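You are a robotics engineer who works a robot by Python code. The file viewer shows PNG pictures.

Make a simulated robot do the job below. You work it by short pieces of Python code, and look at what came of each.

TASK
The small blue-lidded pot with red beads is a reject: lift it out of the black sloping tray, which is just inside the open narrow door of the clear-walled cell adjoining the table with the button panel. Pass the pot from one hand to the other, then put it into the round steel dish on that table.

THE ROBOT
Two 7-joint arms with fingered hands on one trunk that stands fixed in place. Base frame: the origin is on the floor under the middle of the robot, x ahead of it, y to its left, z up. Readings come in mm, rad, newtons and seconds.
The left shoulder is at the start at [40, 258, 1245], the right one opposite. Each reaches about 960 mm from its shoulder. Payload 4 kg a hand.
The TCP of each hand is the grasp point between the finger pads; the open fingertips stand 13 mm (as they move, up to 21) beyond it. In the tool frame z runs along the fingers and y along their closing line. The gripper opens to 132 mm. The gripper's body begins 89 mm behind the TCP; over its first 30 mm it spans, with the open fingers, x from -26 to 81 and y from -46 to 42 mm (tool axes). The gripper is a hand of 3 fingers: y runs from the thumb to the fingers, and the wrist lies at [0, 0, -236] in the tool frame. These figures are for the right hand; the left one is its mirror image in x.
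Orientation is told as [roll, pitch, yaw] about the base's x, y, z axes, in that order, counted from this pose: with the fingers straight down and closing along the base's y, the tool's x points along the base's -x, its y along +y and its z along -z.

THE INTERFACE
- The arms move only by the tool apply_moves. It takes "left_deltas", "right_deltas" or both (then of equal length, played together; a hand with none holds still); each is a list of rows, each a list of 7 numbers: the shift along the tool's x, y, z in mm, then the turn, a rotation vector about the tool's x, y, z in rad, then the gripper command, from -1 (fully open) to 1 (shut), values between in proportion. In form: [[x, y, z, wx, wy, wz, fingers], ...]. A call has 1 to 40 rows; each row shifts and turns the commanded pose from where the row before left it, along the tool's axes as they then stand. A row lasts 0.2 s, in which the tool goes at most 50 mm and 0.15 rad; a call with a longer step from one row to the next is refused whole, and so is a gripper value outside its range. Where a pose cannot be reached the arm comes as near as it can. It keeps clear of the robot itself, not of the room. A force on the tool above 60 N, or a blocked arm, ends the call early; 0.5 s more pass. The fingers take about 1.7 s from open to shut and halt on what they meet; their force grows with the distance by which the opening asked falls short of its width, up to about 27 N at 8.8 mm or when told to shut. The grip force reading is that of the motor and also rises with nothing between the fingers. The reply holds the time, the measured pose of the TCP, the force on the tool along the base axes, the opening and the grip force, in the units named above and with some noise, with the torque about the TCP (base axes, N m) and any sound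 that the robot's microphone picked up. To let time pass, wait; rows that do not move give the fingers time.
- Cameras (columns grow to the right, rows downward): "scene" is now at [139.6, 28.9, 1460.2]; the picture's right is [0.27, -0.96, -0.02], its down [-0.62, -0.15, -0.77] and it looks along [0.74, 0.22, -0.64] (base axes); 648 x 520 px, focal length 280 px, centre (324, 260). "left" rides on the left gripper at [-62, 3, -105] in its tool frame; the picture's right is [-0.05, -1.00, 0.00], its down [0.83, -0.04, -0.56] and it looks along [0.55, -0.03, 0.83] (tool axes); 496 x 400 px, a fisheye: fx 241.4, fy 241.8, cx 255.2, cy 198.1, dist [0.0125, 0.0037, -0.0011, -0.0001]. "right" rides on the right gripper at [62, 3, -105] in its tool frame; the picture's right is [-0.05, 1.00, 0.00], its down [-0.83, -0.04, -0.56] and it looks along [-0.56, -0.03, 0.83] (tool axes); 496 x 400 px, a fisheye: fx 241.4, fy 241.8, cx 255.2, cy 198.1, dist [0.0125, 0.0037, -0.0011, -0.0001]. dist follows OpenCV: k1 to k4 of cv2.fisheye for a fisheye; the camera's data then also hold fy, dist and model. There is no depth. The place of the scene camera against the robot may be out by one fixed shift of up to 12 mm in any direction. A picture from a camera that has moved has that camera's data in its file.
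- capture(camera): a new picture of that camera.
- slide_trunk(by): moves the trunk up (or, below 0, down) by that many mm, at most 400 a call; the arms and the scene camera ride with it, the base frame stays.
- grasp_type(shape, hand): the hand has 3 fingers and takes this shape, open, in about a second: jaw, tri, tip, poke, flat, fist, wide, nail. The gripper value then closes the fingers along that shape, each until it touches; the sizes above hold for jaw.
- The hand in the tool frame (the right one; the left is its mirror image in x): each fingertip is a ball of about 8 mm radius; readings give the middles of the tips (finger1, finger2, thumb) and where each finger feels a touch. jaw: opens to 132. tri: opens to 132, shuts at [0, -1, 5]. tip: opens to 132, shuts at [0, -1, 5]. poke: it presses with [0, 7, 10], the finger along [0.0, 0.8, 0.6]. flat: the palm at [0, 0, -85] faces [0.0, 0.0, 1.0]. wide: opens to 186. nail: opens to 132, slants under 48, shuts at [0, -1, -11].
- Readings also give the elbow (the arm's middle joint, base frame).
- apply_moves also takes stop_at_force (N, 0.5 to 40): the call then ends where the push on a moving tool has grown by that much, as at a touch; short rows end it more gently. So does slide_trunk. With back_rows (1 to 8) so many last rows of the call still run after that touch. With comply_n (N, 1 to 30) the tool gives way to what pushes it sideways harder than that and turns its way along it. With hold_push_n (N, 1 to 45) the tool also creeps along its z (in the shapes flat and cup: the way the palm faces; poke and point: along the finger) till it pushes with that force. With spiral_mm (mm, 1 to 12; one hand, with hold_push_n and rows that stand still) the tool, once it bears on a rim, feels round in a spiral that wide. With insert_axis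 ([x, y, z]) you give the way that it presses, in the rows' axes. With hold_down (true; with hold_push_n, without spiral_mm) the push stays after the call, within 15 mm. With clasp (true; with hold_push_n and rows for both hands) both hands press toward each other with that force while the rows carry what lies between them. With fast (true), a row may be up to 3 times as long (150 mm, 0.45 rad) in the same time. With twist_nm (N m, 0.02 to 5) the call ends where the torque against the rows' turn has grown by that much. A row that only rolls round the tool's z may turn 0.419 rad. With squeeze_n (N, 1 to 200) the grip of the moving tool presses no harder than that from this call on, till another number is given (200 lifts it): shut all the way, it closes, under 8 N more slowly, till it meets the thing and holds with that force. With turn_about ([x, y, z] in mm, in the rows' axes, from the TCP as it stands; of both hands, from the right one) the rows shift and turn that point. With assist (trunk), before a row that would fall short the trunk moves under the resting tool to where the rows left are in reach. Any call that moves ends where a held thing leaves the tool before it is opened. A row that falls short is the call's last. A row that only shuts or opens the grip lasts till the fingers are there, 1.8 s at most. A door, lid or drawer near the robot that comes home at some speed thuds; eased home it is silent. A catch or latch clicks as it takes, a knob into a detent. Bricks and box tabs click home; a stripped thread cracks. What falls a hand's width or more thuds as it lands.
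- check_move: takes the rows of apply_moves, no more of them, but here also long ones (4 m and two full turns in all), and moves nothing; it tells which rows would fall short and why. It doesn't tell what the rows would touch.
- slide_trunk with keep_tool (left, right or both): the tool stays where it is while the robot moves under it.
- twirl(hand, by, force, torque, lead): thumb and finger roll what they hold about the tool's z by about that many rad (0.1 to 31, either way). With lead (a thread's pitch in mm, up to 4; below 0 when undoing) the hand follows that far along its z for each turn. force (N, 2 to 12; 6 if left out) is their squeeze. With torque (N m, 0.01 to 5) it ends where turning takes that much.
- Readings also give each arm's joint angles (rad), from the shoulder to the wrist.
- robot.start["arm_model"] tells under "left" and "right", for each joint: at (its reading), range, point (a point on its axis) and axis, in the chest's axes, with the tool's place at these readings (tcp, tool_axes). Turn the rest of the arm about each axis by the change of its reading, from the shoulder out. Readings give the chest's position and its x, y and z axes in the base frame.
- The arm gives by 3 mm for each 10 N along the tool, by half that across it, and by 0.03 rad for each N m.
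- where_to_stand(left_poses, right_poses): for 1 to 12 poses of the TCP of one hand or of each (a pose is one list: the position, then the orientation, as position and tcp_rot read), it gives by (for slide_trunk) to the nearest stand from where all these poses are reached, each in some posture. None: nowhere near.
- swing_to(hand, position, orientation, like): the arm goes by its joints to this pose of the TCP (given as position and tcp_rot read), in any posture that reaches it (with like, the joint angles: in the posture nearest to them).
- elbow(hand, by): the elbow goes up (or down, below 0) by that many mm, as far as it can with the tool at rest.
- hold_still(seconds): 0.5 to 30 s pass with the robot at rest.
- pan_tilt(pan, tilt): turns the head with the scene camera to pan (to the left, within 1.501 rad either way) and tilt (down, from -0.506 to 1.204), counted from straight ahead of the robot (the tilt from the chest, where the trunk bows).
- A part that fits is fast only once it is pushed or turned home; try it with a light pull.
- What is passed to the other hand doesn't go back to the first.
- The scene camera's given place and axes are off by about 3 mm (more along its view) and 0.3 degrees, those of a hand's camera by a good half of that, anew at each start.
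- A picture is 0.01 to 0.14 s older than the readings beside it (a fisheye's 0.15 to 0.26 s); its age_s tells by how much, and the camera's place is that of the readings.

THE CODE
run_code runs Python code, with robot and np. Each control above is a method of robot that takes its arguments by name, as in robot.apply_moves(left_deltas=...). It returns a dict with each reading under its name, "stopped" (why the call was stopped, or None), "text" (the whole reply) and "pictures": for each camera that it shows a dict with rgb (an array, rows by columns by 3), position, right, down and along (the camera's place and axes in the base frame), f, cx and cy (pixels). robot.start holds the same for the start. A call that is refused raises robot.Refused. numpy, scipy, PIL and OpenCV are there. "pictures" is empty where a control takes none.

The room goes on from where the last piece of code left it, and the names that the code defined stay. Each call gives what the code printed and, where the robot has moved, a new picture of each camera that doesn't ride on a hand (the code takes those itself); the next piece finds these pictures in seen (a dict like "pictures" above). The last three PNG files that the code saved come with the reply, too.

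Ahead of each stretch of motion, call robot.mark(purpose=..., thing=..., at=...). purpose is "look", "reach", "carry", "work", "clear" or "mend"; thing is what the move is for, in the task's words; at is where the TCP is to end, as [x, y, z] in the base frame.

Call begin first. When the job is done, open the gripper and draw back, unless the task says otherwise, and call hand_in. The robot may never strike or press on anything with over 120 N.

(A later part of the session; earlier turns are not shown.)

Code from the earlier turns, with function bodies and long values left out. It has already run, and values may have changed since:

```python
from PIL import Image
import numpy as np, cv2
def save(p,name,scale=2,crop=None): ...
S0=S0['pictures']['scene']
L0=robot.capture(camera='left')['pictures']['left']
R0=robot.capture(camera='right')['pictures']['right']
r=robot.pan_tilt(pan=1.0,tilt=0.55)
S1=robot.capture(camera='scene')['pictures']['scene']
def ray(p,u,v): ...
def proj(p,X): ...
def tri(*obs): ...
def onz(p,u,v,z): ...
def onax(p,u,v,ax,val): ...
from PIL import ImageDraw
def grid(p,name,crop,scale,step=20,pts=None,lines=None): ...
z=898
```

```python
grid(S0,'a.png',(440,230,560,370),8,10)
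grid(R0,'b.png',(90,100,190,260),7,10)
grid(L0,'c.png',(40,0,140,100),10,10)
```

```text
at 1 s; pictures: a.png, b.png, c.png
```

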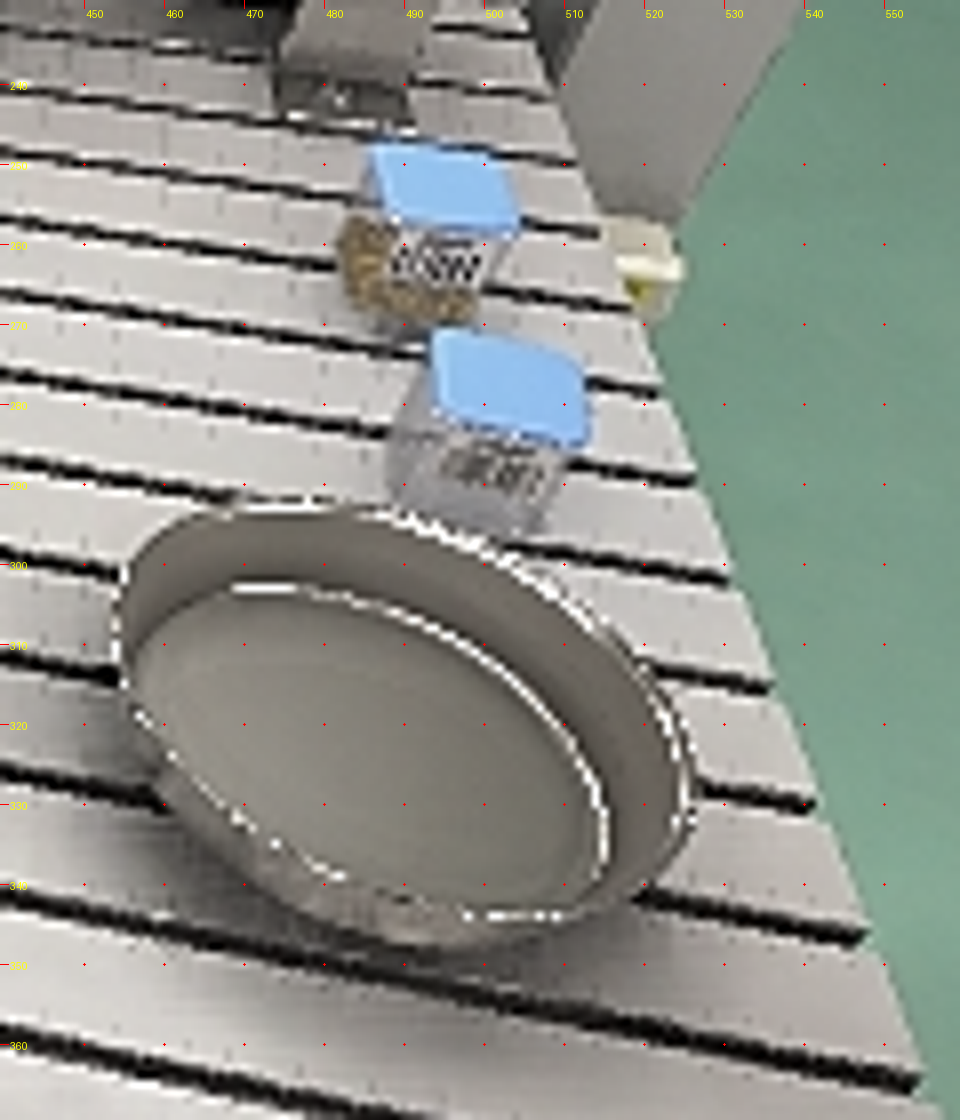

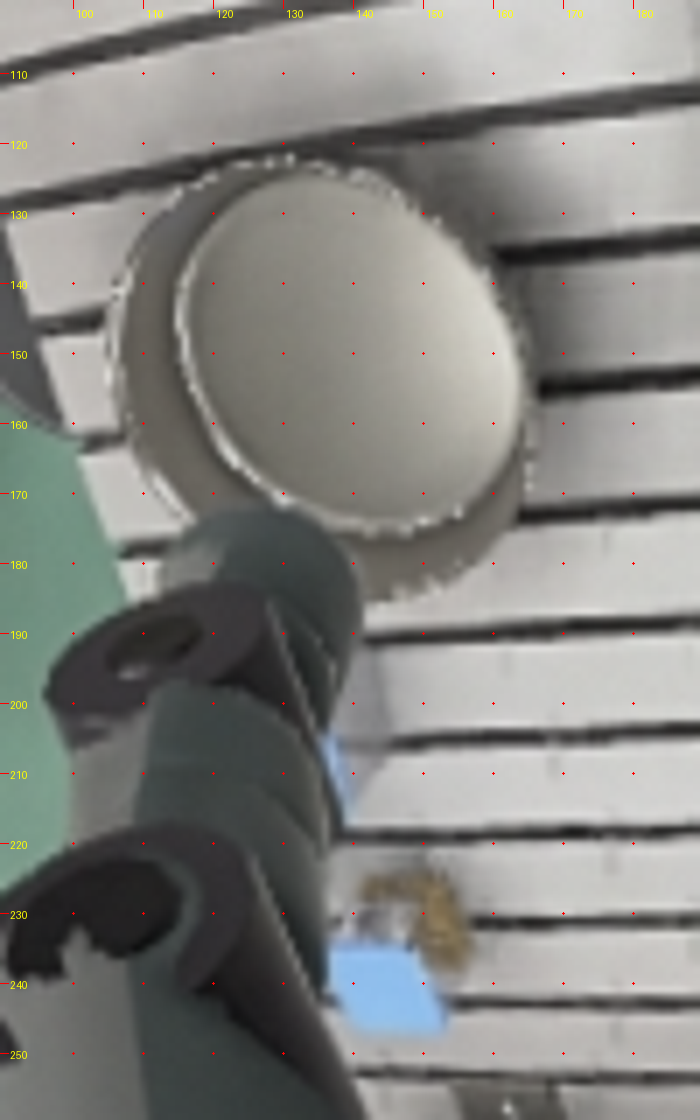

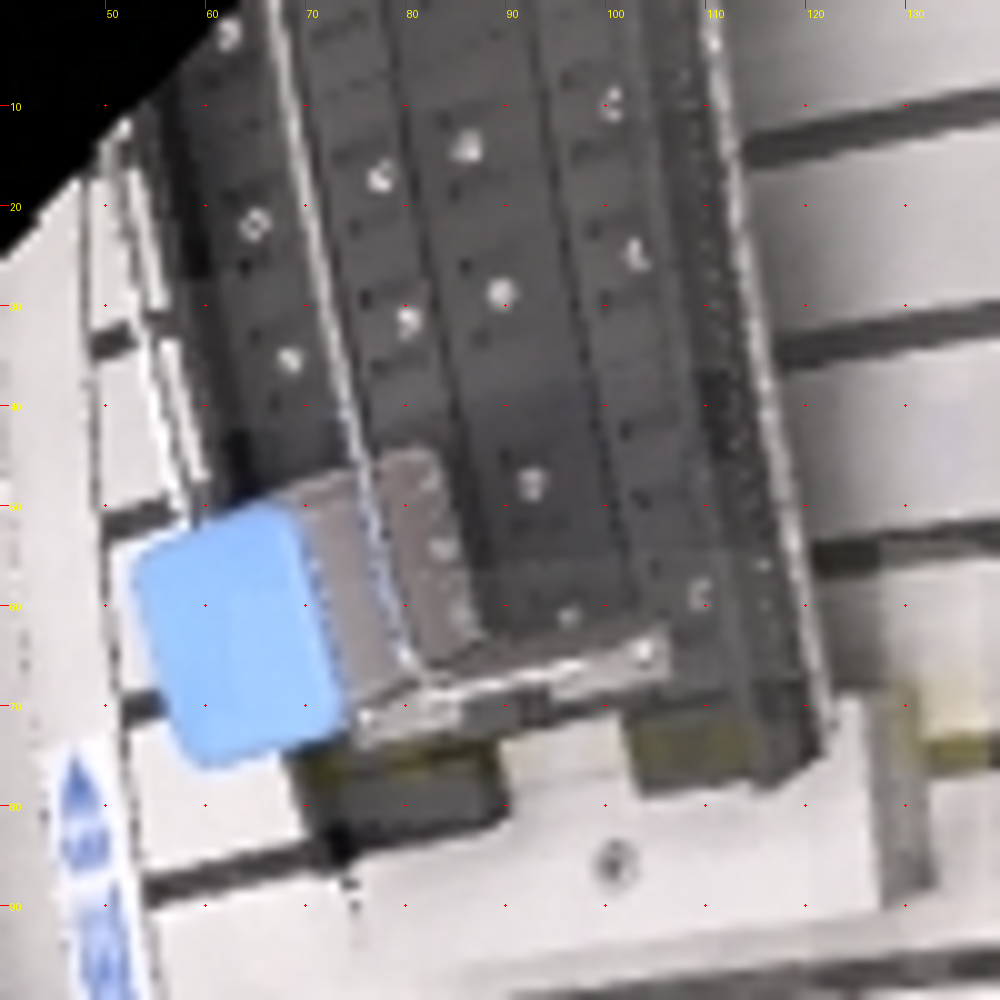

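```python
from scipy.optimize import least_squares
rimS=[(454,308),(455,301),(460,295.5),(468,293),(478,292.5),(490,294.5),(500,298.5),(510,304.5),(520,314),(525,324),(525,332),(519,341),(509,344),(498,344),(481,339),(470,332),(461,324),(456,318)]
rimR=[(106,150),(107,140),(112,130),(120,124),(130,122.3),(141,124),(150,130),(159,139),(164,150),(165.5,163),(162,176),(152,183),(145,185),(115,173),(110,166)]
flS=[(468,303),(476,303),(490,306),(500,311),(508,318),(514,328),(515,336),(460,305.5)]
flR=[(115.5,145),(117,136),(122,128),(117,156),(122,165),(130,171),(143,175),(152,174),(159,169)]
def fitc(sets,x0):
    def f(x):
        o=[]
        for p,pts in sets:
            for u,v in pts:
                oo,d=ray(p,u,v);X=oo+d*(x[2]-oo[2])/d[2];o.append(np.hypot(X[0]-x[0],X[1]-x[1])-x[3])
        return o
    s=least_squares(f,x0);return s.x.round(1),np.std(s.fun).round(2)
print('rim',fitc([(S0,rimS),(R0,rimR)],[550,-200,930,70]))
print('floor',fitc([(S0,flS),(R0,flR)],[550,-200,900,60]))
print('pot lid far-left',tri((S0,485.5,247.5),(R0,153.5,246.5)))
print('pot lid near-left',tri((S0,488,257.5),(R0,148.5,234)))
print('pot lid far-right',tri((S0,501,248.5),(R0,140,247)))
for z in (945,950,955):
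    print([onz(S0,u,v,z) for u,v in [(493,270),(512,274),(514,286),(494,281.5)]])
print(onz(S0,488,290,898),onz(S0,507,296,898))
print('tray screws',tri((L0,92.7,47.7),(S0,126.7,284)),tri((L0,89.6,28.7),(S0,136.5,272.3)),tri((L0,86.3,14),(S0,142.5,263.7)),tri((L0,80.3,31.5),(S0,129,271.3)),tri((L0,77.5,17.3),(S0,136.3,262.5)))
```

```text
rim (array([ 635. , -211.4,  941.1,   74.4]), np.float64(2.32))
floor (array([ 633. , -209.6,  918.3,   62.3]), np.float64(2.59))
pot lid far-left (array([ 889.4, -238.4,  953.9]), [3.3, 3.3])
pot lid near-left (array([ 848.5, -240.6,  949.2]), [3.1, 3.1])
pot lid far-right (array([ 887.7, -277.8,  958.6]), [3.1, 3.1])
[array([ 803.8, -250.2,  945. ]), array([ 798.6, -295.5,  945. ]), array([ 750.9, -290.2,  945. ]), array([ 756.4, -244.8,  945. ])]
[array([ 797.3, -247.5,  950. ]), array([ 792.2, -292.3,  950. ]), array([ 744.9, -287.1,  950. ]), array([ 750.4, -242.2,  950. ])]
[array([ 790.9, -244.8,  955. ]), array([ 785.8, -289.2,  955. ]), array([ 739., -284.,  955.]), array([ 744.4, -239.5,  955. ])]
[ 772.8 -248.2  898. ] [ 761.2 -292.9  898. ]
tray screws (array([502.1, 674.6, 958.1]), [1.1, 1.1]) (array([539.1, 673.1, 967.1]), [0.9, 0.9]) (array([567.9, 675.9, 973.1]), [1.3, 1.3]) (array([538.6, 697.4, 965.8]), [1.6, 1.6]) (array([566.7, 695.7, 974.3]), [0.9, 0.9])
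at 1 s; pictures: none, as the robot has not moved
```

```python
def avgcap(cam,n=8):
    ps=[robot.capture(camera=cam)['pictures'][cam] for i in range(n)]
    p=dict(ps[-1]);p['rgb']=np.mean([q['rgb'].astype(float) for q in ps],0).round().astype(np.uint8);return p
S1=avgcap('scene');L0b=avgcap('left')
def gam(p,g=0.6):
    q=dict(p);q['rgb']=(255*(p['rgb']/255.)**g).astype(np.uint8);return q
grid(gam(S1),'a.png',(300,215,400,300),12,10)
grid(gam(S0),'b.png',(70,220,190,330),10,10)
grid(gam(L0b),'c.png',(40,0,140,100),10,10)
```

```text
at 1 s; pictures: a.png, b.png, c.png
```

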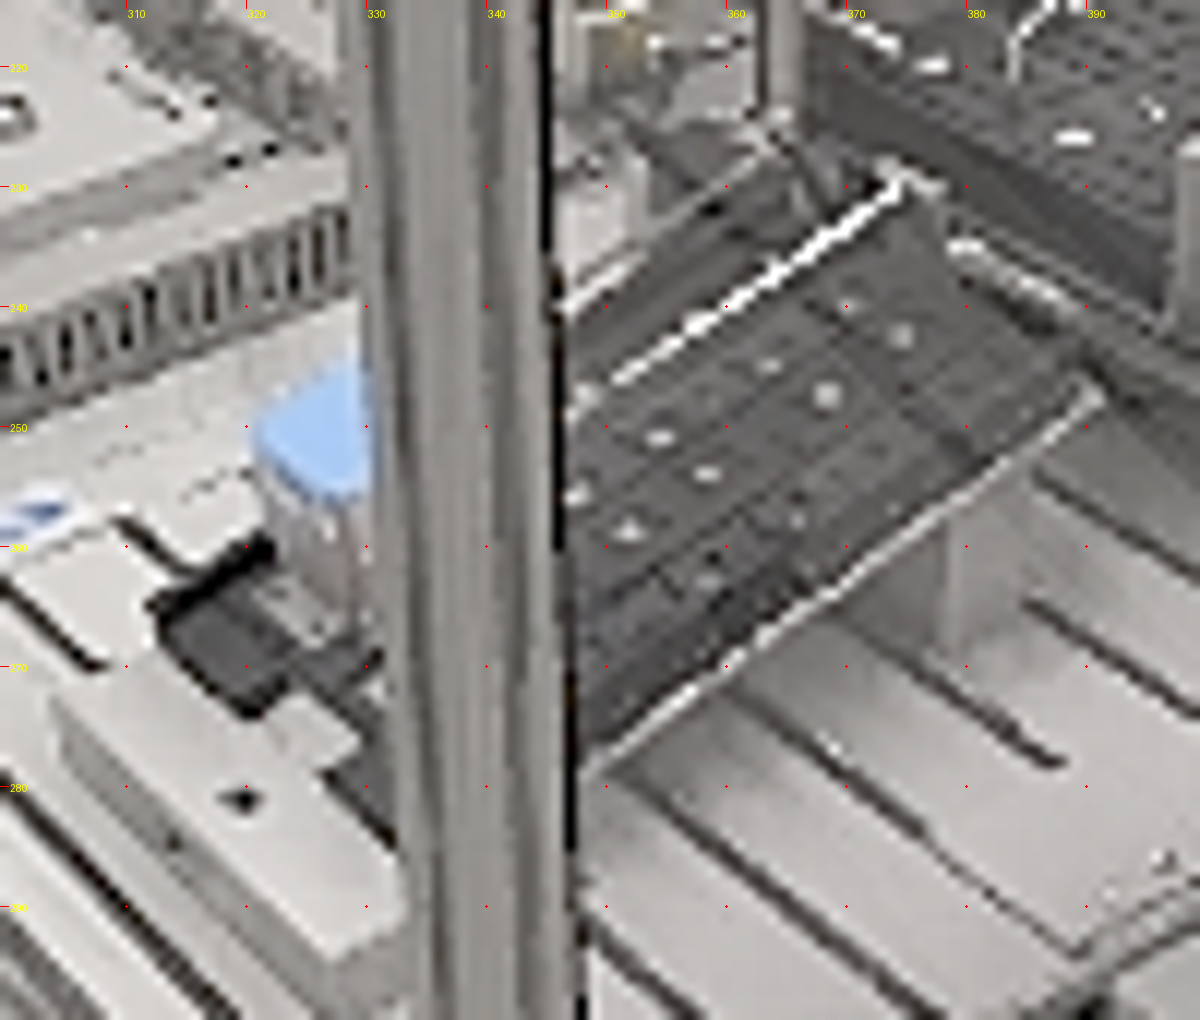

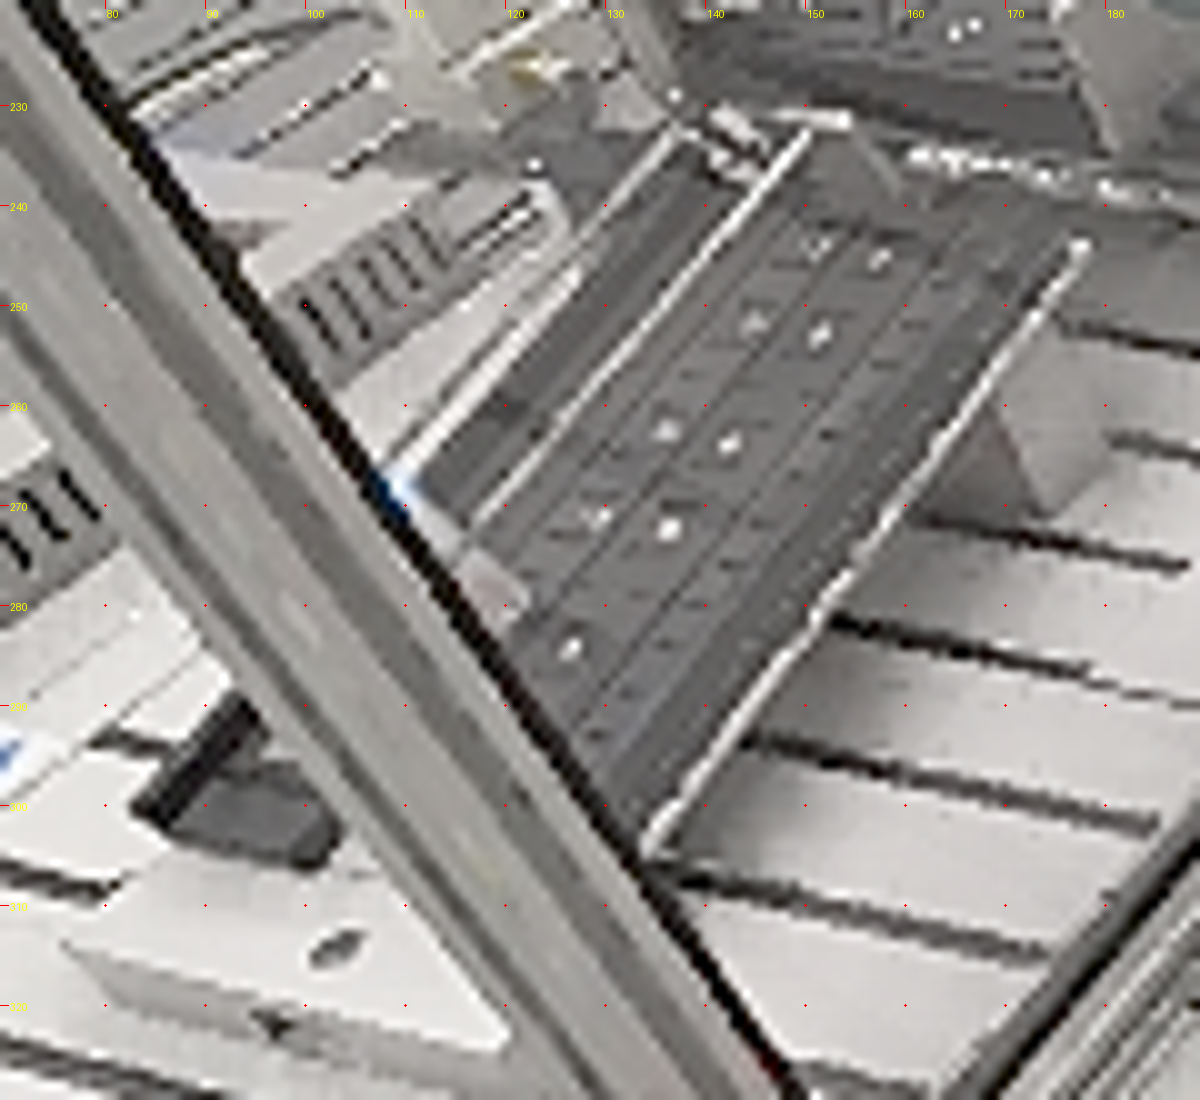

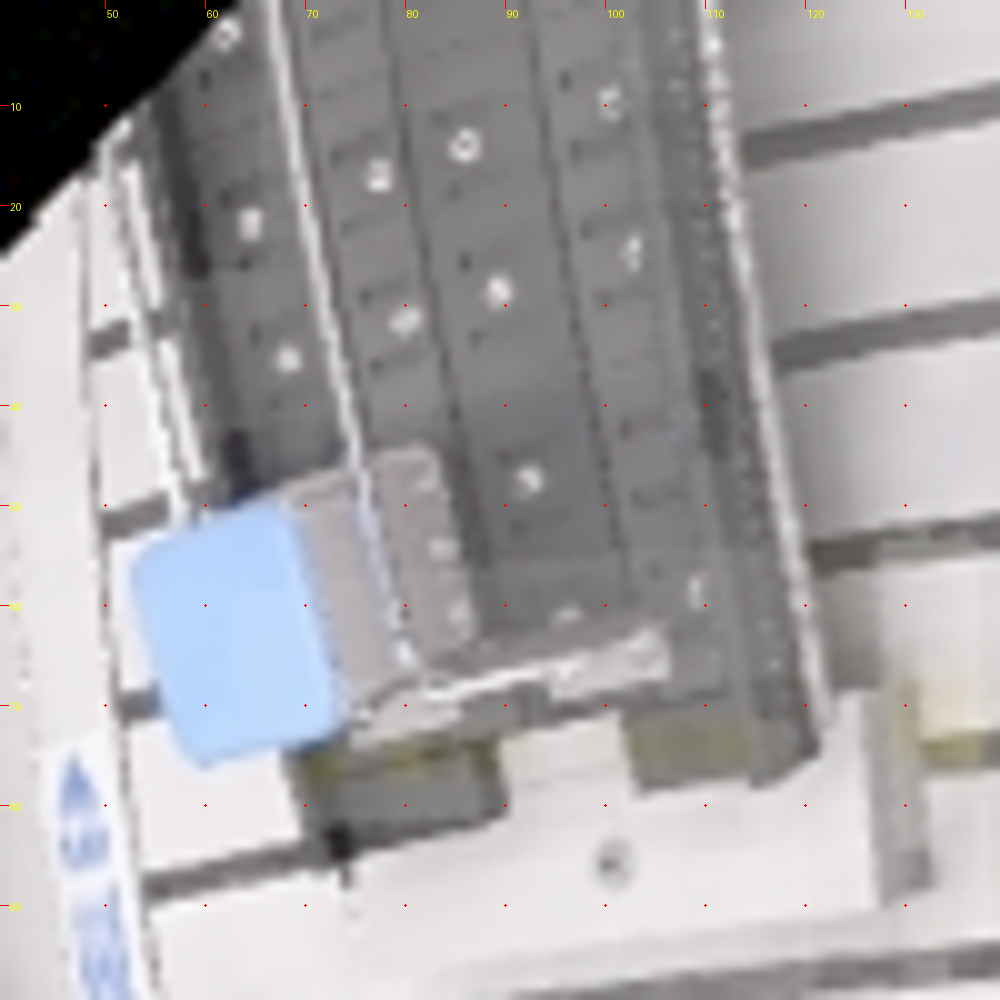

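```python
def line_at(obs,x):
    A=[];b=[]
    for p,a,c in obs:
        o,d1=ray(p,*a);_,d2=ray(p,*c);n=np.cross(d1,d2);n/=np.linalg.norm(n)
        A.append(n[1:]);b.append(n@o-n[0]*x)
    return np.linalg.lstsq(np.array(A),np.array(b),rcond=None)[0].round(1)
mid=[(L0b,(67,1),(80,65)),(S0,(116.5,272),(150,233)),(S1,(351,246),(374,230))]
lef=[(L0b,(50.5,17),(57.5,50)),(S0,(108.5,265),(137,232.5)),(S1,(347,238.5),(363,227.5))]
lw=[(L0b,(53,13),(61,48)),(S0,(111,268),(127.5,247)),(S1,(347,241.5),(353,237))]
for x in (480,540): print(x,line_at(mid,x),line_at(lef,x),line_at(lw,x),958.1+(x-502)*.227)
print('pot bottom far right',tri((L0b,82.5,44.5),(S0,122.5,279)))
print('tray corner',tri((L0b,89.5,81.5),(S0,101.5,306),(S1,320.5,274)),tri((L0b,72,84),(S0,83,300.5),(S1,312,265)))
print('stop',tri((L0b,85,71.5),(S1,326.5,268)),tri((L0b,75,74),(S1,320,264)))
from scipy.spatial.transform import Rotation as Rot
AM=robot.start['arm_model']
R_DOWN=np.diag([-1.,1,-1])
def rpy2R(rpy): return Rot.from_euler('xyz',rpy).as_matrix()@R_DOWN
def R2rpy(R): return Rot.from_matrix(R@R_DOWN.T).as_euler('xyz')
def fk(hand,q,st):
    m=AM[hand];C=np.array(st['chest axes']).T;c=np.array(st['chest position'])
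    R=np.eye(3);t=np.zeros(3);P=[];Ax=[]
    for i in range(7):
        a=np.array(m['axis'][i]);a=a/np.linalg.norm(a);p=np.array(m['point'][i])
        P.append(C@(R@p+t)+c);Ax.append(C@R@a)
        Ri=Rot.from_rotvec(a*(q[i]-m['at'][i])).as_matrix()
        t=R@(p-Ri@p)+t;R=R@Ri
    return C@(R@np.array(m['tcp'])+t)+c, C@R@np.array(m['tool_axes']).T,np.array(P),np.array(Ax)
for h in('left','right'):
    T,R,P,A=fk(h,r[h+'_joint angles'],r);print(T.round(1),R2rpy(R).round(3),P.round())
```

```text
480 [ 675.  1000.5] [736.5 981.1] [741.6 961.9] 953.106
540 [ 676.5 1013.1] [733.8 997.9] [734.1 986.4] 966.726
pot bottom far right (array([512.2, 695.8, 961.8]), [1.3, 1.3])
tray corner (array([436.3, 704.8, 935.5]), [0.7, 0.9, 0.7]) (array([436.1, 753.9, 942.2]), [4.0, 3.0, 1.2])
stop (array([458.9, 704. , 948.5]), [0.4, 0.4]) (array([457.2, 737.4, 944.5]), [1.8, 1.8])
[ 401.2  364.5 1275.1] [-0.001 -0.002  0.002] [[  40.  184. 1245.]
 [  40.  257. 1245.]
 [  40.  345. 1298.]
 [  68.  539. 1436.]
 [ 170.  481. 1474.]
 [ 401.  365. 1511.]
 [ 401.  365. 1456.]]
[ 521.    52.8 1274.6] [-0.    -0.001 -0.001] [[  40. -185. 1245.]
 [  40. -259. 1245.]
 [ 138. -267. 1272.]
 [ 366. -258. 1346.]
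 [ 415. -161. 1403.]
 [ 521.   53. 1511.]
 [ 521.   53. 1456.]]
at 1 s; pictures: none, as the robot has not moved
```

```python
from scipy.interpolate import CubicSpline, PchipInterpolator
from scipy.spatial.transform import RotationSpline
def state():
    return ST
ST=r
def pose(h,st=None):
    st=st or ST
    return np.array(st[h+'_position'],float),rpy2R(st[h+'_tcp_rot'])
def gcmd(w): return float(np.clip(1-2*w/132.,-1,1))
def path(p0,R0_,wps,g0,vmax=40,wmax=0.12,n=None,ease=True):
    # wps: list of (pos,R,grip)
    P=[np.array(p0,float)]+[np.array(w[0],float) for w in wps];Rs=[R0_]+[w[1] for w in wps];G=[g0]+[w[2] for w in wps]
    s=[0]
    for i in range(1,len(P)):
        s.append(s[-1]+max(np.linalg.norm(P[i]-P[i-1])/vmax,Rot.from_matrix(Rs[i-1].T@Rs[i]).magnitude()/wmax,0.3))
    s=np.array(s)
    cs=CubicSpline(s,np.array(P),bc_type='natural') if len(P)>2 else (lambda t:P[0]+np.outer(t/s[-1],P[1]-P[0]))
    rv=np.array([Rot.from_matrix(R@R0_.T).as_rotvec() for R in Rs])
    rs=PchipInterpolator(s,rv)
    n=n or int(np.ceil(s[-1]*(1.25 if ease else 1)))+1
    u=np.linspace(0,1,n+1)
    if ease:
        a=0.18;v=np.minimum(1,np.minimum((u[1:]+u[:-1])/2/a+.15,(1-(u[1:]+u[:-1])/2)/a+.15));u=np.r_[0,np.cumsum(v)]/v.sum()
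    t=u*s[-1]
    return [(p,Rot.from_rotvec(w).as_matrix()@R0_,float(g)) for p,w,g in zip(cs(t),rs(t),np.interp(t,s,G))]
def rows(ps):
    o=[]
    for (a,Ra,_),(b,Rb,g) in zip(ps[:-1],ps[1:]):
        o.append([float(x) for x in np.r_[Ra.T@(b-a),Rot.from_matrix(Ra.T@Rb).as_rotvec(),g]])
    return o
def ikstep(h,q,p,R,st,k=0.02):
    rg=np.array(AM[h]['range']);q=np.array(q,float)
    for it in range(25):
        T,Rc,P,A=fk(h,q,st)
        e=np.r_[(p-T)/300,Rot.from_matrix(R@Rc.T).as_rotvec()]
        J=np.vstack([np.cross(A,T-P).T/300,A.T])
        Jp=J.T@np.linalg.inv(J@J.T+1e-4*np.eye(6))
        x=(q-rg.mean(1))/(np.ptp(rg,axis=1)/2)
        dq=Jp@e-(np.eye(7)-Jp@J)@(k*x**7)
        q=np.clip(q+dq,rg[:,0],rg[:,1])
    return q,np.linalg.norm(e)
def sim(h,ps,st=None,q=None,every=2):
    st=st or ST;q=q if q is not None else st[h+'_joint angles']
    for i,(p,R,g) in enumerate(ps):
        q,e=ikstep(h,q,p,R,st);T,Rc,P,A=fk(h,q,st)
        if i%every==0 or i==len(ps)-1: print(i,p.round(),'q',q.round(2),'elb',P[3].round(),'wr',P[5].round(),round(e,3))
    return q
def ori(tilt,yaw=0): # fingers tilted forward from straight down, then yawed (deg)
    return rpy2R([0,-np.radians(tilt),np.radians(yaw)])
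p0,Rl=pose('left')
g=gcmd(80)
ps=path(p0,Rl,[([275,415,1225],ori(10,12),gcmd(100)),([248,530,1175],ori(20,18),g),([290,660,1135],ori(28,8),g),([370,715,1115],ori(30,0),g)],-1)
sim('left',ps)
rw=rows(ps);print(len(rw),np.abs(np.array(rw)).max(0))
print(robot.check_move(left_deltas=rw)['text'])
```

```text
0 [ 406.  368. 1273.] q [ 0.08  2.13  0.54  2.06  2.32 -1.7   2.27] elb [  69.  537. 1439.] wr [ 406.  368. 1509.] 0.0
2 [ 374.  373. 1264.] q [ 0.28  2.07  0.41  2.18  2.3  -1.7   2.35] elb [  36.  550. 1420.] wr [ 366.  373. 1500.] 0.0
4 [ 313.  389. 1244.] q [ 0.83  2.01 -0.02  2.41  2.28 -1.72  2.45] elb [ -33.  566. 1372.] wr [ 288.  385. 1479.] 0.0
6 [ 269.  423. 1220.] q [ 1.2   2.25 -0.39  2.51  2.28 -1.59  2.33] elb [-130.  529. 1362.] wr [ 225.  424. 1462.] 0.06
8 [ 250.  480. 1194.] q [ 1.38  2.44 -0.68  2.51  2.12 -1.48  2.18] elb [-189.  493. 1338.] wr [ 181.  489. 1442.] 0.154
10 [ 249.  546. 1169.] q [ 1.5   2.48 -0.96  2.51  1.91 -1.41  2.04] elb [-205.  487. 1303.] wr [ 165.  535. 1396.] 0.067
12 [ 262.  611. 1150.] q [ 1.6   2.44 -1.17  2.41  1.78 -1.34  1.82] elb [-199.  499. 1273.] wr [ 164.  589. 1363.] 0.0
14 [ 294.  664. 1134.] q [ 1.63  2.33 -1.28  2.23  1.73 -1.28  1.63] elb [-172.  525. 1261.] wr [ 183.  649. 1342.] 0.0
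16 [ 343.  700. 1121.] q [ 1.63  2.17 -1.33  2.04  1.72 -1.24  1.49] elb [-126.  555. 1258.] wr [ 226.  695. 1326.] 0.0
18 [ 370.  715. 1115.] q [ 1.62  2.08 -1.34  1.93  1.73 -1.22  1.43] elb [ -98.  569. 1258.] wr [ 252.  715. 1320.] 0.0
18 [3.04711793e+01 3.20871710e+01 1.86122813e+01 2.15059857e-02
 4.72747760e-02 4.89166853e-02 9.66889201e-01]
left hand would fall short: row 6, 7, 8 (row 6: joint 2, 4 at its end (1 is at the shoulder); short by 9.0 mm and 0.017 rad; another posture of the arm reaches the last pose; with assist the robot looks for a place from which the rows are in reach)
left fingertips at the last pose, as now bent (base frame): [[382.0, 788.0, 1119.0], [361.0, 788.0, 1107.0], [371.0, 639.0, 1114.0]]
at 1 s; pictures: scene
```

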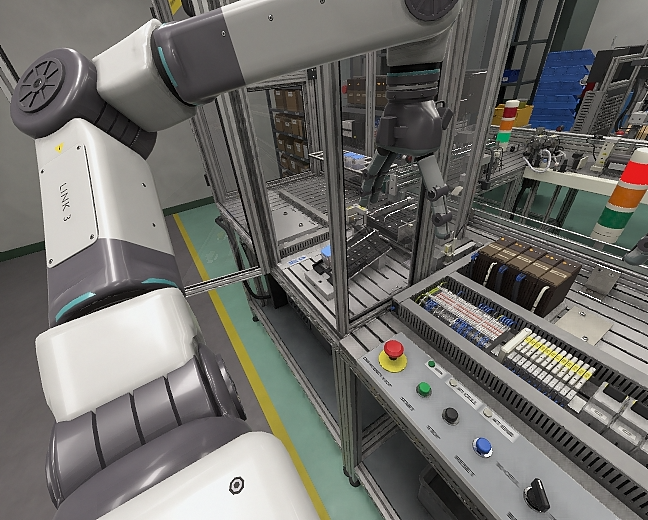

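```python
def segd(a,b,c,d):
    ts=np.linspace(0,1,25)[:,None];X=a+(b-a)*ts;u=d-c
    t=np.clip((X-c)@u/(u@u),0,1)[:,None];return np.linalg.norm(X-c-t*u,axis=1).min()
def clear(h,ps,q=None,st=None):
    st=st or ST;q=q if q is not None else st[h+'_joint angles'];out=[]
    sx=-1 if h=='left' else 1
    for p,R,g in ps:
        q,e=ikstep(h,q,p,R,st);T,Rc,P,A=fk(h,q,st);w=66*(1-g)/2+9
        f=lambda *x:p+R@np.array(x,float)
        caps=[(P[1],P[3],60),(P[3],P[4],60),(P[4],P[5],52),(P[5],f(0,0,-120),50),(f(sx*62,0,-105),f(sx*62,0,-110),22),(f(0,w,5),f(0,w,-50),24),(f(0,-w,5),f(0,-w,-50),14)]
        d1=min(segd(a,b,np.array([373,505,900.]),np.array([373,505,1900.]))-rr-19 for a,b,rr in caps)
        d2=min(880-max(a[1],b[1])-rr for a,b,rr in caps)
        out.append((int(d1),int(d2)))
    return out
ps=path(p0,Rl,[([280,410,1280],ori(8,10),gcmd(100)),([245,525,1255],ori(15,16),g),([285,660,1185],ori(24,8),g),([375,715,1115],ori(30,0),g)],-1)
sim('left',ps);print(clear('left',ps))
rw=rows(ps);print(len(rw),np.linalg.norm(np.array(rw)[:,:3],axis=1).max())
print(robot.check_move(left_deltas=rw)['text'])
```

```text
0 [ 406.  368. 1273.] q [ 0.08  2.13  0.54  2.06  2.32 -1.7   2.27] elb [  69.  537. 1439.] wr [ 406.  368. 1509.] 0.0
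2 [ 371.  373. 1276.] q [ 0.28  2.08  0.43  2.16  2.33 -1.72  2.34] elb [  34.  548. 1424.] wr [ 363.  373. 1512.] 0.0
4 [ 306.  391. 1281.] q [ 0.78  2.04  0.1   2.32  2.36 -1.78  2.42] elb [ -36.  558. 1387.] wr [ 282.  388. 1516.] 0.0
6 [ 262.  436. 1277.] q [ 1.15  2.21 -0.24  2.4   2.36 -1.74  2.3 ] elb [-118.  534. 1369.] wr [ 222.  427. 1509.] 0.0
8 [ 246.  504. 1261.] q [ 1.32  2.34 -0.51  2.39  2.22 -1.69  2.13] elb [-162.  513. 1345.] wr [ 192.  488. 1491.] 0.0
10 [ 248.  573. 1237.] q [ 1.43  2.36 -0.76  2.33  2.05 -1.61  1.94] elb [-176.  511. 1319.] wr [ 178.  556. 1462.] 0.0
12 [ 266.  633. 1205.] q [ 1.5   2.33 -0.97  2.23  1.91 -1.5   1.74] elb [-170.  521. 1298.] wr [ 180.  617. 1425.] 0.0
14 [ 302.  676. 1170.] q [ 1.52  2.25 -1.12  2.12  1.82 -1.37  1.6 ] elb [-149.  539. 1286.] wr [ 201.  665. 1383.] 0.0
16 [ 350.  704. 1133.] q [ 1.52  2.14 -1.24  1.99  1.77 -1.24  1.48] elb [-115.  559. 1277.] wr [ 237.  700. 1340.] 0.0
18 [ 375.  715. 1115.] q [ 1.52  2.08 -1.29  1.92  1.76 -1.18  1.42] elb [ -96.  569. 1273.] wr [ 257.  715. 1320.] 0.0
[(27, 283), (21, 280), (18, 272), (28, 263), (47, 261), (57, 271), (50, 286), (47, 299), (52, 303), (66, 268), (79, 234), (84, 203), (91, 174), (98, 150), (104, 131), (110, 115), (118, 103), (124, 95), (128, 92)]
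18 37.42852214082304
every row is in reach
left fingertips at the last pose, as now bent (base frame): [[387.0, 788.0, 1119.0], [367.0, 788.0, 1107.0], [376.0, 639.0, 1113.0]]
at 1 s; pictures: scene
```

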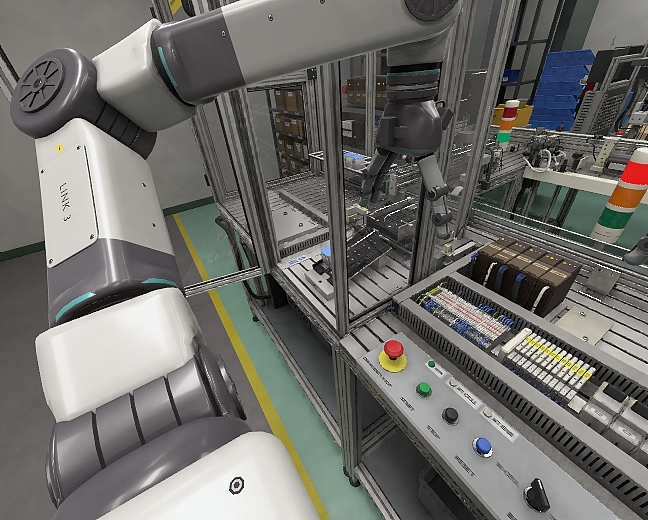

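```python
ps=path(p0,Rl,[([335,364,1276],ori(3,3),gcmd(100)),([268,410,1282],ori(8,10),g),([238,525,1258],ori(15,16),g),([283,660,1185],ori(24,8),g),([385,715,1110],ori(30,0),g)],-1)
print(clear('left',ps));rw=rows(ps);print(len(rw),np.linalg.norm(np.array(rw)[:,:3],axis=1).max())
c=robot.check_move(left_deltas=rw)['text'];print(c)
if 'every row is in reach' in c:
    robot.mark(purpose='reach',thing='blue-lidded pot with red beads',at=[385,715,1110])
    ST=robot.apply_moves(left_deltas=rw);print(ST['text'])
    L1=avgcap('left',6);S2=avgcap('scene',4);save(L1,'l.png',2.5);save(S2,'s.png',2)
```

```text
[(27, 283), (26, 281), (30, 276), (44, 268), (57, 262), (71, 266), (60, 280), (55, 296), (56, 306), (64, 288), (78, 254), (85, 221), (90, 191), (96, 164), (102, 142), (106, 125), (112, 111), (119, 101), (124, 95), (128, 92)]
19 36.3824826465753
every row is in reach
left fingertips at the last pose, as now bent (base frame): [[397.0, 788.0, 1114.0], [376.0, 788.0, 1102.0], [386.0, 639.0, 1108.0]]
t: 6.5
left_position: [382.8, 712.1, 1113.0]
left_tcp_rot: [0.003, -0.522, -0.003]
left_contact_force: [-0.1, -0.1, -0.8]
left_ft_torque: [-0.02, 0.0, -0.01]
left_grip_width: 78.1
left_finger_force: 0.1
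left_shape: jaw
left_fingertips: [[-12.5, 48.2, 4.6], [12.6, 48.1, 4.7], [-0.2, -49.1, 4.2]]
left_joint angles: [1.457, 2.082, -1.244, 1.939, 1.778, -1.15, 1.438]
left_elbow: [-97.5, 569.6, 1283.9]
right_position: [524.8, 55.6, 1273.1]
right_tcp_rot: [-0.002, 0.002, 0.001]
right_contact_force: [0.2, 0.1, 0.1]
right_ft_torque: [0.02, 0.02, 0.03]
right_grip_width: 132.0
right_finger_force: 0.0
right_shape: jaw
right_fingertips: [[11.6, 74.6, 5.7], [-12.8, 73.5, 5.3], [-0.5, -75.4, 4.0]]
right_joint angles: [1.927, 0.086, -1.185, 1.374, 1.772, -2.012, -0.185]
right_elbow: [366.5, -259.6, 1344.1]
left joints allow a turn about the tool's z of: [4.363, -1.571]
trunk travel left (down, up): [-275.0, 187.0]
chest position: [3.9, 4.0, 1249.2]
chest axes: [[0.9957, -0.0003, -0.0931], [0.0, 1.0, -0.0026], [0.0931, 0.0026, 0.9956]]
head pan, tilt: [1.0, 0.55]
at 6 s; pictures: scene, l.png, s.png
```

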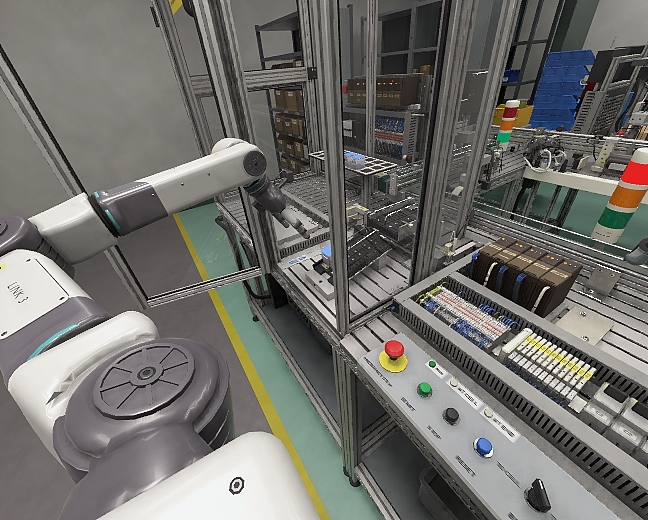

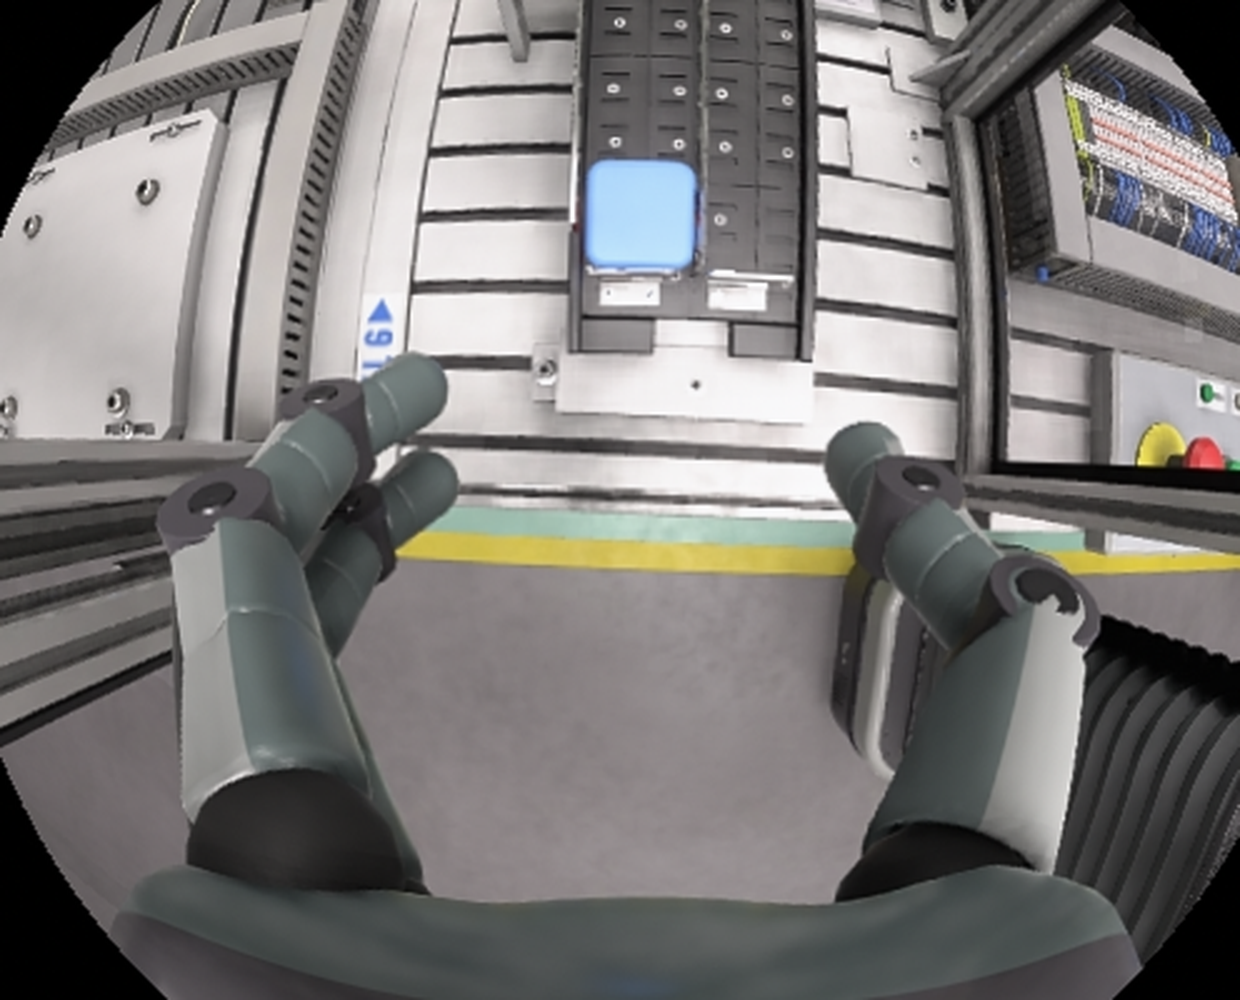

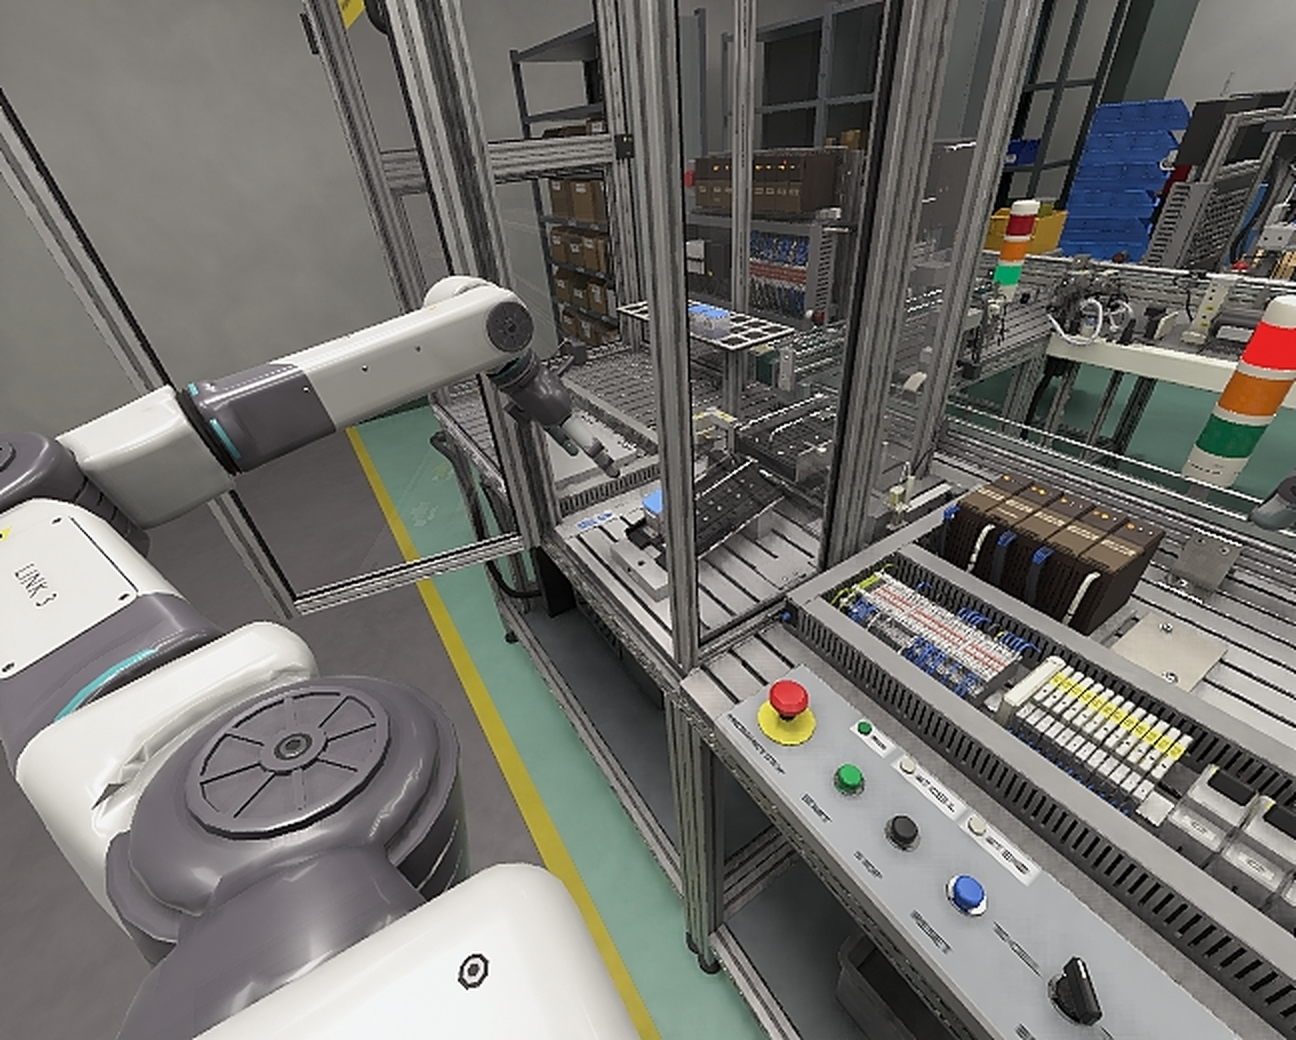

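```python
print({k:v for k,v in L1.items() if k!='rgb'})
grid(gam(L1,0.8),'a.png',(215,20,335,170),8,10)
```

```text
{'position': array([ 383.8,  715.7, 1235.5]), 'right': array([ 0.0438, -0.9988,  0.0237]), 'down': array([-0.9968, -0.0422,  0.0684]), 'along': array([-0.0674, -0.0266, -0.9974]), 'f': 241.4, 'cx': 255.2, 'cy': 198.1, 'fy': 241.8, 'dist': array([ 0.0125,  0.0037, -0.0011, -0.0001]), 'model': 'fisheye', 'age_s': 0.23}
at 6 s; pictures: a.png
```

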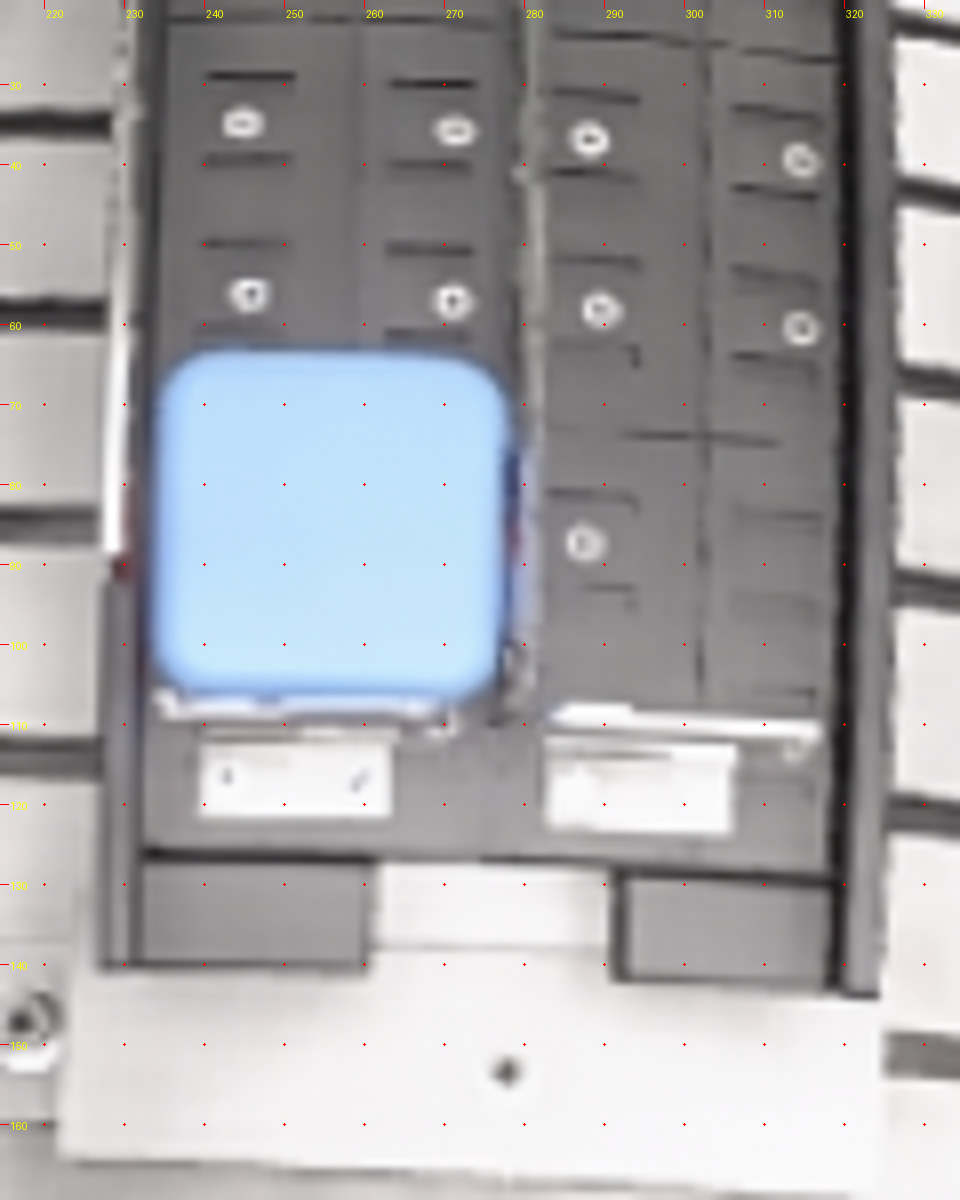

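```python
print('screws',tri((L0b,92.5,47.4),(L1,287.6,87.2)),tri((L0b,89.3,28.5),(L1,289.5,58)),tri((L0b,86,14),(L1,288,36.7)),tri((L0b,80,31.5),(L1,271,57)),tri((L0b,68.3,35.4),(L1,245.7,56.2)),tri((L0b,100.5,85.7),(L1,277.7,153.4)))
mid=[(L0b,(67,1),(80,65)),(L1,(281,25),(280.5,100))]
lef=[(L0b,(50.5,17),(57.5,50)),(L1,(229.8,25),(228.6,87))]
rig=[(L0b,(111,5),(121.5,70)),(L1,(325.5,30),(324.7,120))]
for x in (480,540): print(x,line_at(mid,x),line_at(lef,x),line_at(rig,x))
def lidcontour(p,uv,thr=None):
    im=p['rgb'].astype(np.float32);k=6
    b=cv2.resize(im[...,2]-im[...,0],None,fx=k,fy=k,interpolation=cv2.INTER_CUBIC)
    v=b[int(uv[1]*k),int(uv[0]*k)];m=(b>(thr or v*0.55)).astype(np.uint8)
    m=cv2.morphologyEx(m,cv2.MORPH_OPEN,np.ones((15,15),np.uint8))
    n,lab=cv2.connectedComponents(m);m=(lab==lab[int(uv[1]*k),int(uv[0]*k)]).astype(np.uint8)
    c=max(cv2.findContours(m,cv2.RETR_EXTERNAL,cv2.CHAIN_APPROX_NONE)[0],key=len)[:,0,:]
    return (c[::8]+.5)/k-.5
def fitlid(obs,c0,rv0,fixw=None):
    rays=[ray(p,u,v) for p,C in obs for u,v in C];O=np.array([a for a,b in rays]);D=np.array([b for a,b in rays])
    def f(x):
        R=Rot.from_rotvec(x[3:6]).as_matrix();o=(O-x[:3])@R;d=D@R;X=o-d*(o[:,2]/d[:,2])[:,None]
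        w=fixw or x[6];rr=x[7];q=np.abs(X[:,:2])-(w/2-rr)
        return np.linalg.norm(np.maximum(q,0),axis=1)+np.minimum(q.max(1),0)-rr
    s=least_squares(f,np.r_[c0,rv0,45,7],loss='soft_l1',f_scale=.5);return s.x,np.std(s.fun)
C0=lidcontour(L0b,(63,62));C1=lidcontour(L1,(255,85))
x,e=fitlid([(L0b,C0),(L1,C1)],[485,720,998],[0,-.22,0]);print(x.round(3),e)
print('pot bottom far right y=',[onax(L0b,82.5,44.5,1,y) for y in (696,699,702)])
```

```text
screws (array([502.4, 674.9, 955.5]), [0.7, 0.7]) (array([539.6, 674.2, 963.9]), [0.7, 0.7]) (array([568.6, 676.9, 969.5]), [0.7, 0.7]) (array([538.9, 697. , 963.8]), [0.7, 0.7]) (array([538.3, 727.8, 963.4]), [0.6, 0.6]) (array([422.1, 681.7, 930.4]), [0.9, 0.9])
480 [686.7 986.3] [743.6 974.2] [623.8 944.5]
540 [688.6 998.1] [746.3 984.8] [625.1 956.4]
[ 4.825560e+02  7.138930e+02  1.001829e+03 -6.100000e-02 -2.070000e-01
  1.700000e-02  4.653700e+01  9.800000e+00] 0.7490208086335098
pot bottom far right y= [array([513.1, 696. , 959.9]), array([513.5, 699. , 956. ]), array([514. , 702. , 952.2])]
at 6 s; pictures: none, as the robot has not moved
```

```python
for y in (735,736.5,738): print('left edge',onax(L0b,54.3,65,1,y))
for y in (690,691.5,693): print('right edge(lower)',onax(L0b,71.8,61,1,y), 'bottom',onax(L0b,85.8,56,1,y),onax(L0b,85.8,56,1,y+3))
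for y in (686,688): print('rail',onax(L0b,78.6,58,1,y),onax(L0b,73.2,35,1,y))
for z in (998,1002): print([onz(L1,u,v,z) for u,v in [(233.7,85),(277.3,85)]],onz(L1,255.5,63,z+5),onz(L1,255.5,106.5,z-5))
print(onz(L1,280.7,85,985),onz(L1,228.7,80,980),onz(L1,279,85,985),onz(L1,282,85,985))
# finger joints as seen now, in the tool frame
pL,RL=pose('left')
def totool(p,u,v,x):
    o,d=ray(p,u,v);o=RL.T@(o-pL);d=RL.T@d;return (o+d*(x-o[0])/d[0]).round(1)
print('f1 dip',totool(L1,320/2.5,393/2.5,-22),'pip',totool(L1,213/2.5,497/2.5,-22),'tip',totool(L1,413/2.5,387/2.5,-12.5))
print('th dip',totool(L1,918/2.5,480/2.5,-10),'pip',totool(L1,1045/2.5,592/2.5,-10),'tip',totool(L1,862/2.5,455/2.5,0))
```

```text
left edge [ 485.2  735.  1004.2]
left edge [ 485.3  736.5 1002.6]
left edge [ 485.4  738.  1001.1]
right edge(lower) [ 483.8  690.  1003.6] bottom [489.  690.  959.8] [489.2 693.  955.8]
right edge(lower) [ 483.9  691.5 1001.8] bottom [489.1 691.5 957.8] [489.3 694.5 953.8]
right edge(lower) [ 484.  693. 1000.] bottom [489.2 693.  955.8] [489.4 696.  951.9]
rail [486.9 686.  987.8] [530.6 686.  998.9]
rail [487.1 688.  985.3] [531.  688.  996.4]
[array([482.9, 736.5, 998. ]), array([485.4, 691.7, 998. ])] [ 507.4  715.3 1003. ] [461.6 713.1 993. ]
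[array([ 481.3,  736.2, 1002. ]), array([ 483.6,  692.1, 1002. ])] [ 505.2  715.3 1007. ] [460.3 713.1 997. ]
[491.2 686.7 985. ] [496.5 744.1 980. ] [491.1 688.5 985. ] [491.4 685.2 985. ]
f1 dip [-22.   56.2 -18.9] pip [-22.   57.7 -50.7] tip [-12.5  47.9   4.8]
th dip [-10. -50. -19.] pip [-10.  -60.8 -49.6] tip [  0.  -49.9   7.2]
at 6 s; pictures: none, as the robot has not moved
```

```python
R0b=avgcap('right',8)
grid(gam(R0b,1.0),'a.png',(95,110,180,195),12,10)
grid(gam(L1,1.0),'b.png',(130,40,420,220),4,20)
print('label arrow',tri((L0b,47,75),(L1,152,119)))
print('slot end',tri((L0b,53.7,88.5),(L1,164.7,144)),tri((L0b,57.3,106),(L1,165,176)),tri((L0b,49.7,52.3),(L1,168,86.7)))
```

```text
label arrow (array([471.5, 864. , 902.6]), [0.0, 0.0])
slot end (array([433.7, 837.6, 911. ]), [1.5, 1.5]) (array([389.4, 834. , 912.8]), [2.2, 2.2]) (array([523.1, 844.8, 902. ]), [1.2, 1.2])
at 6 s; pictures: a.png, b.png
```

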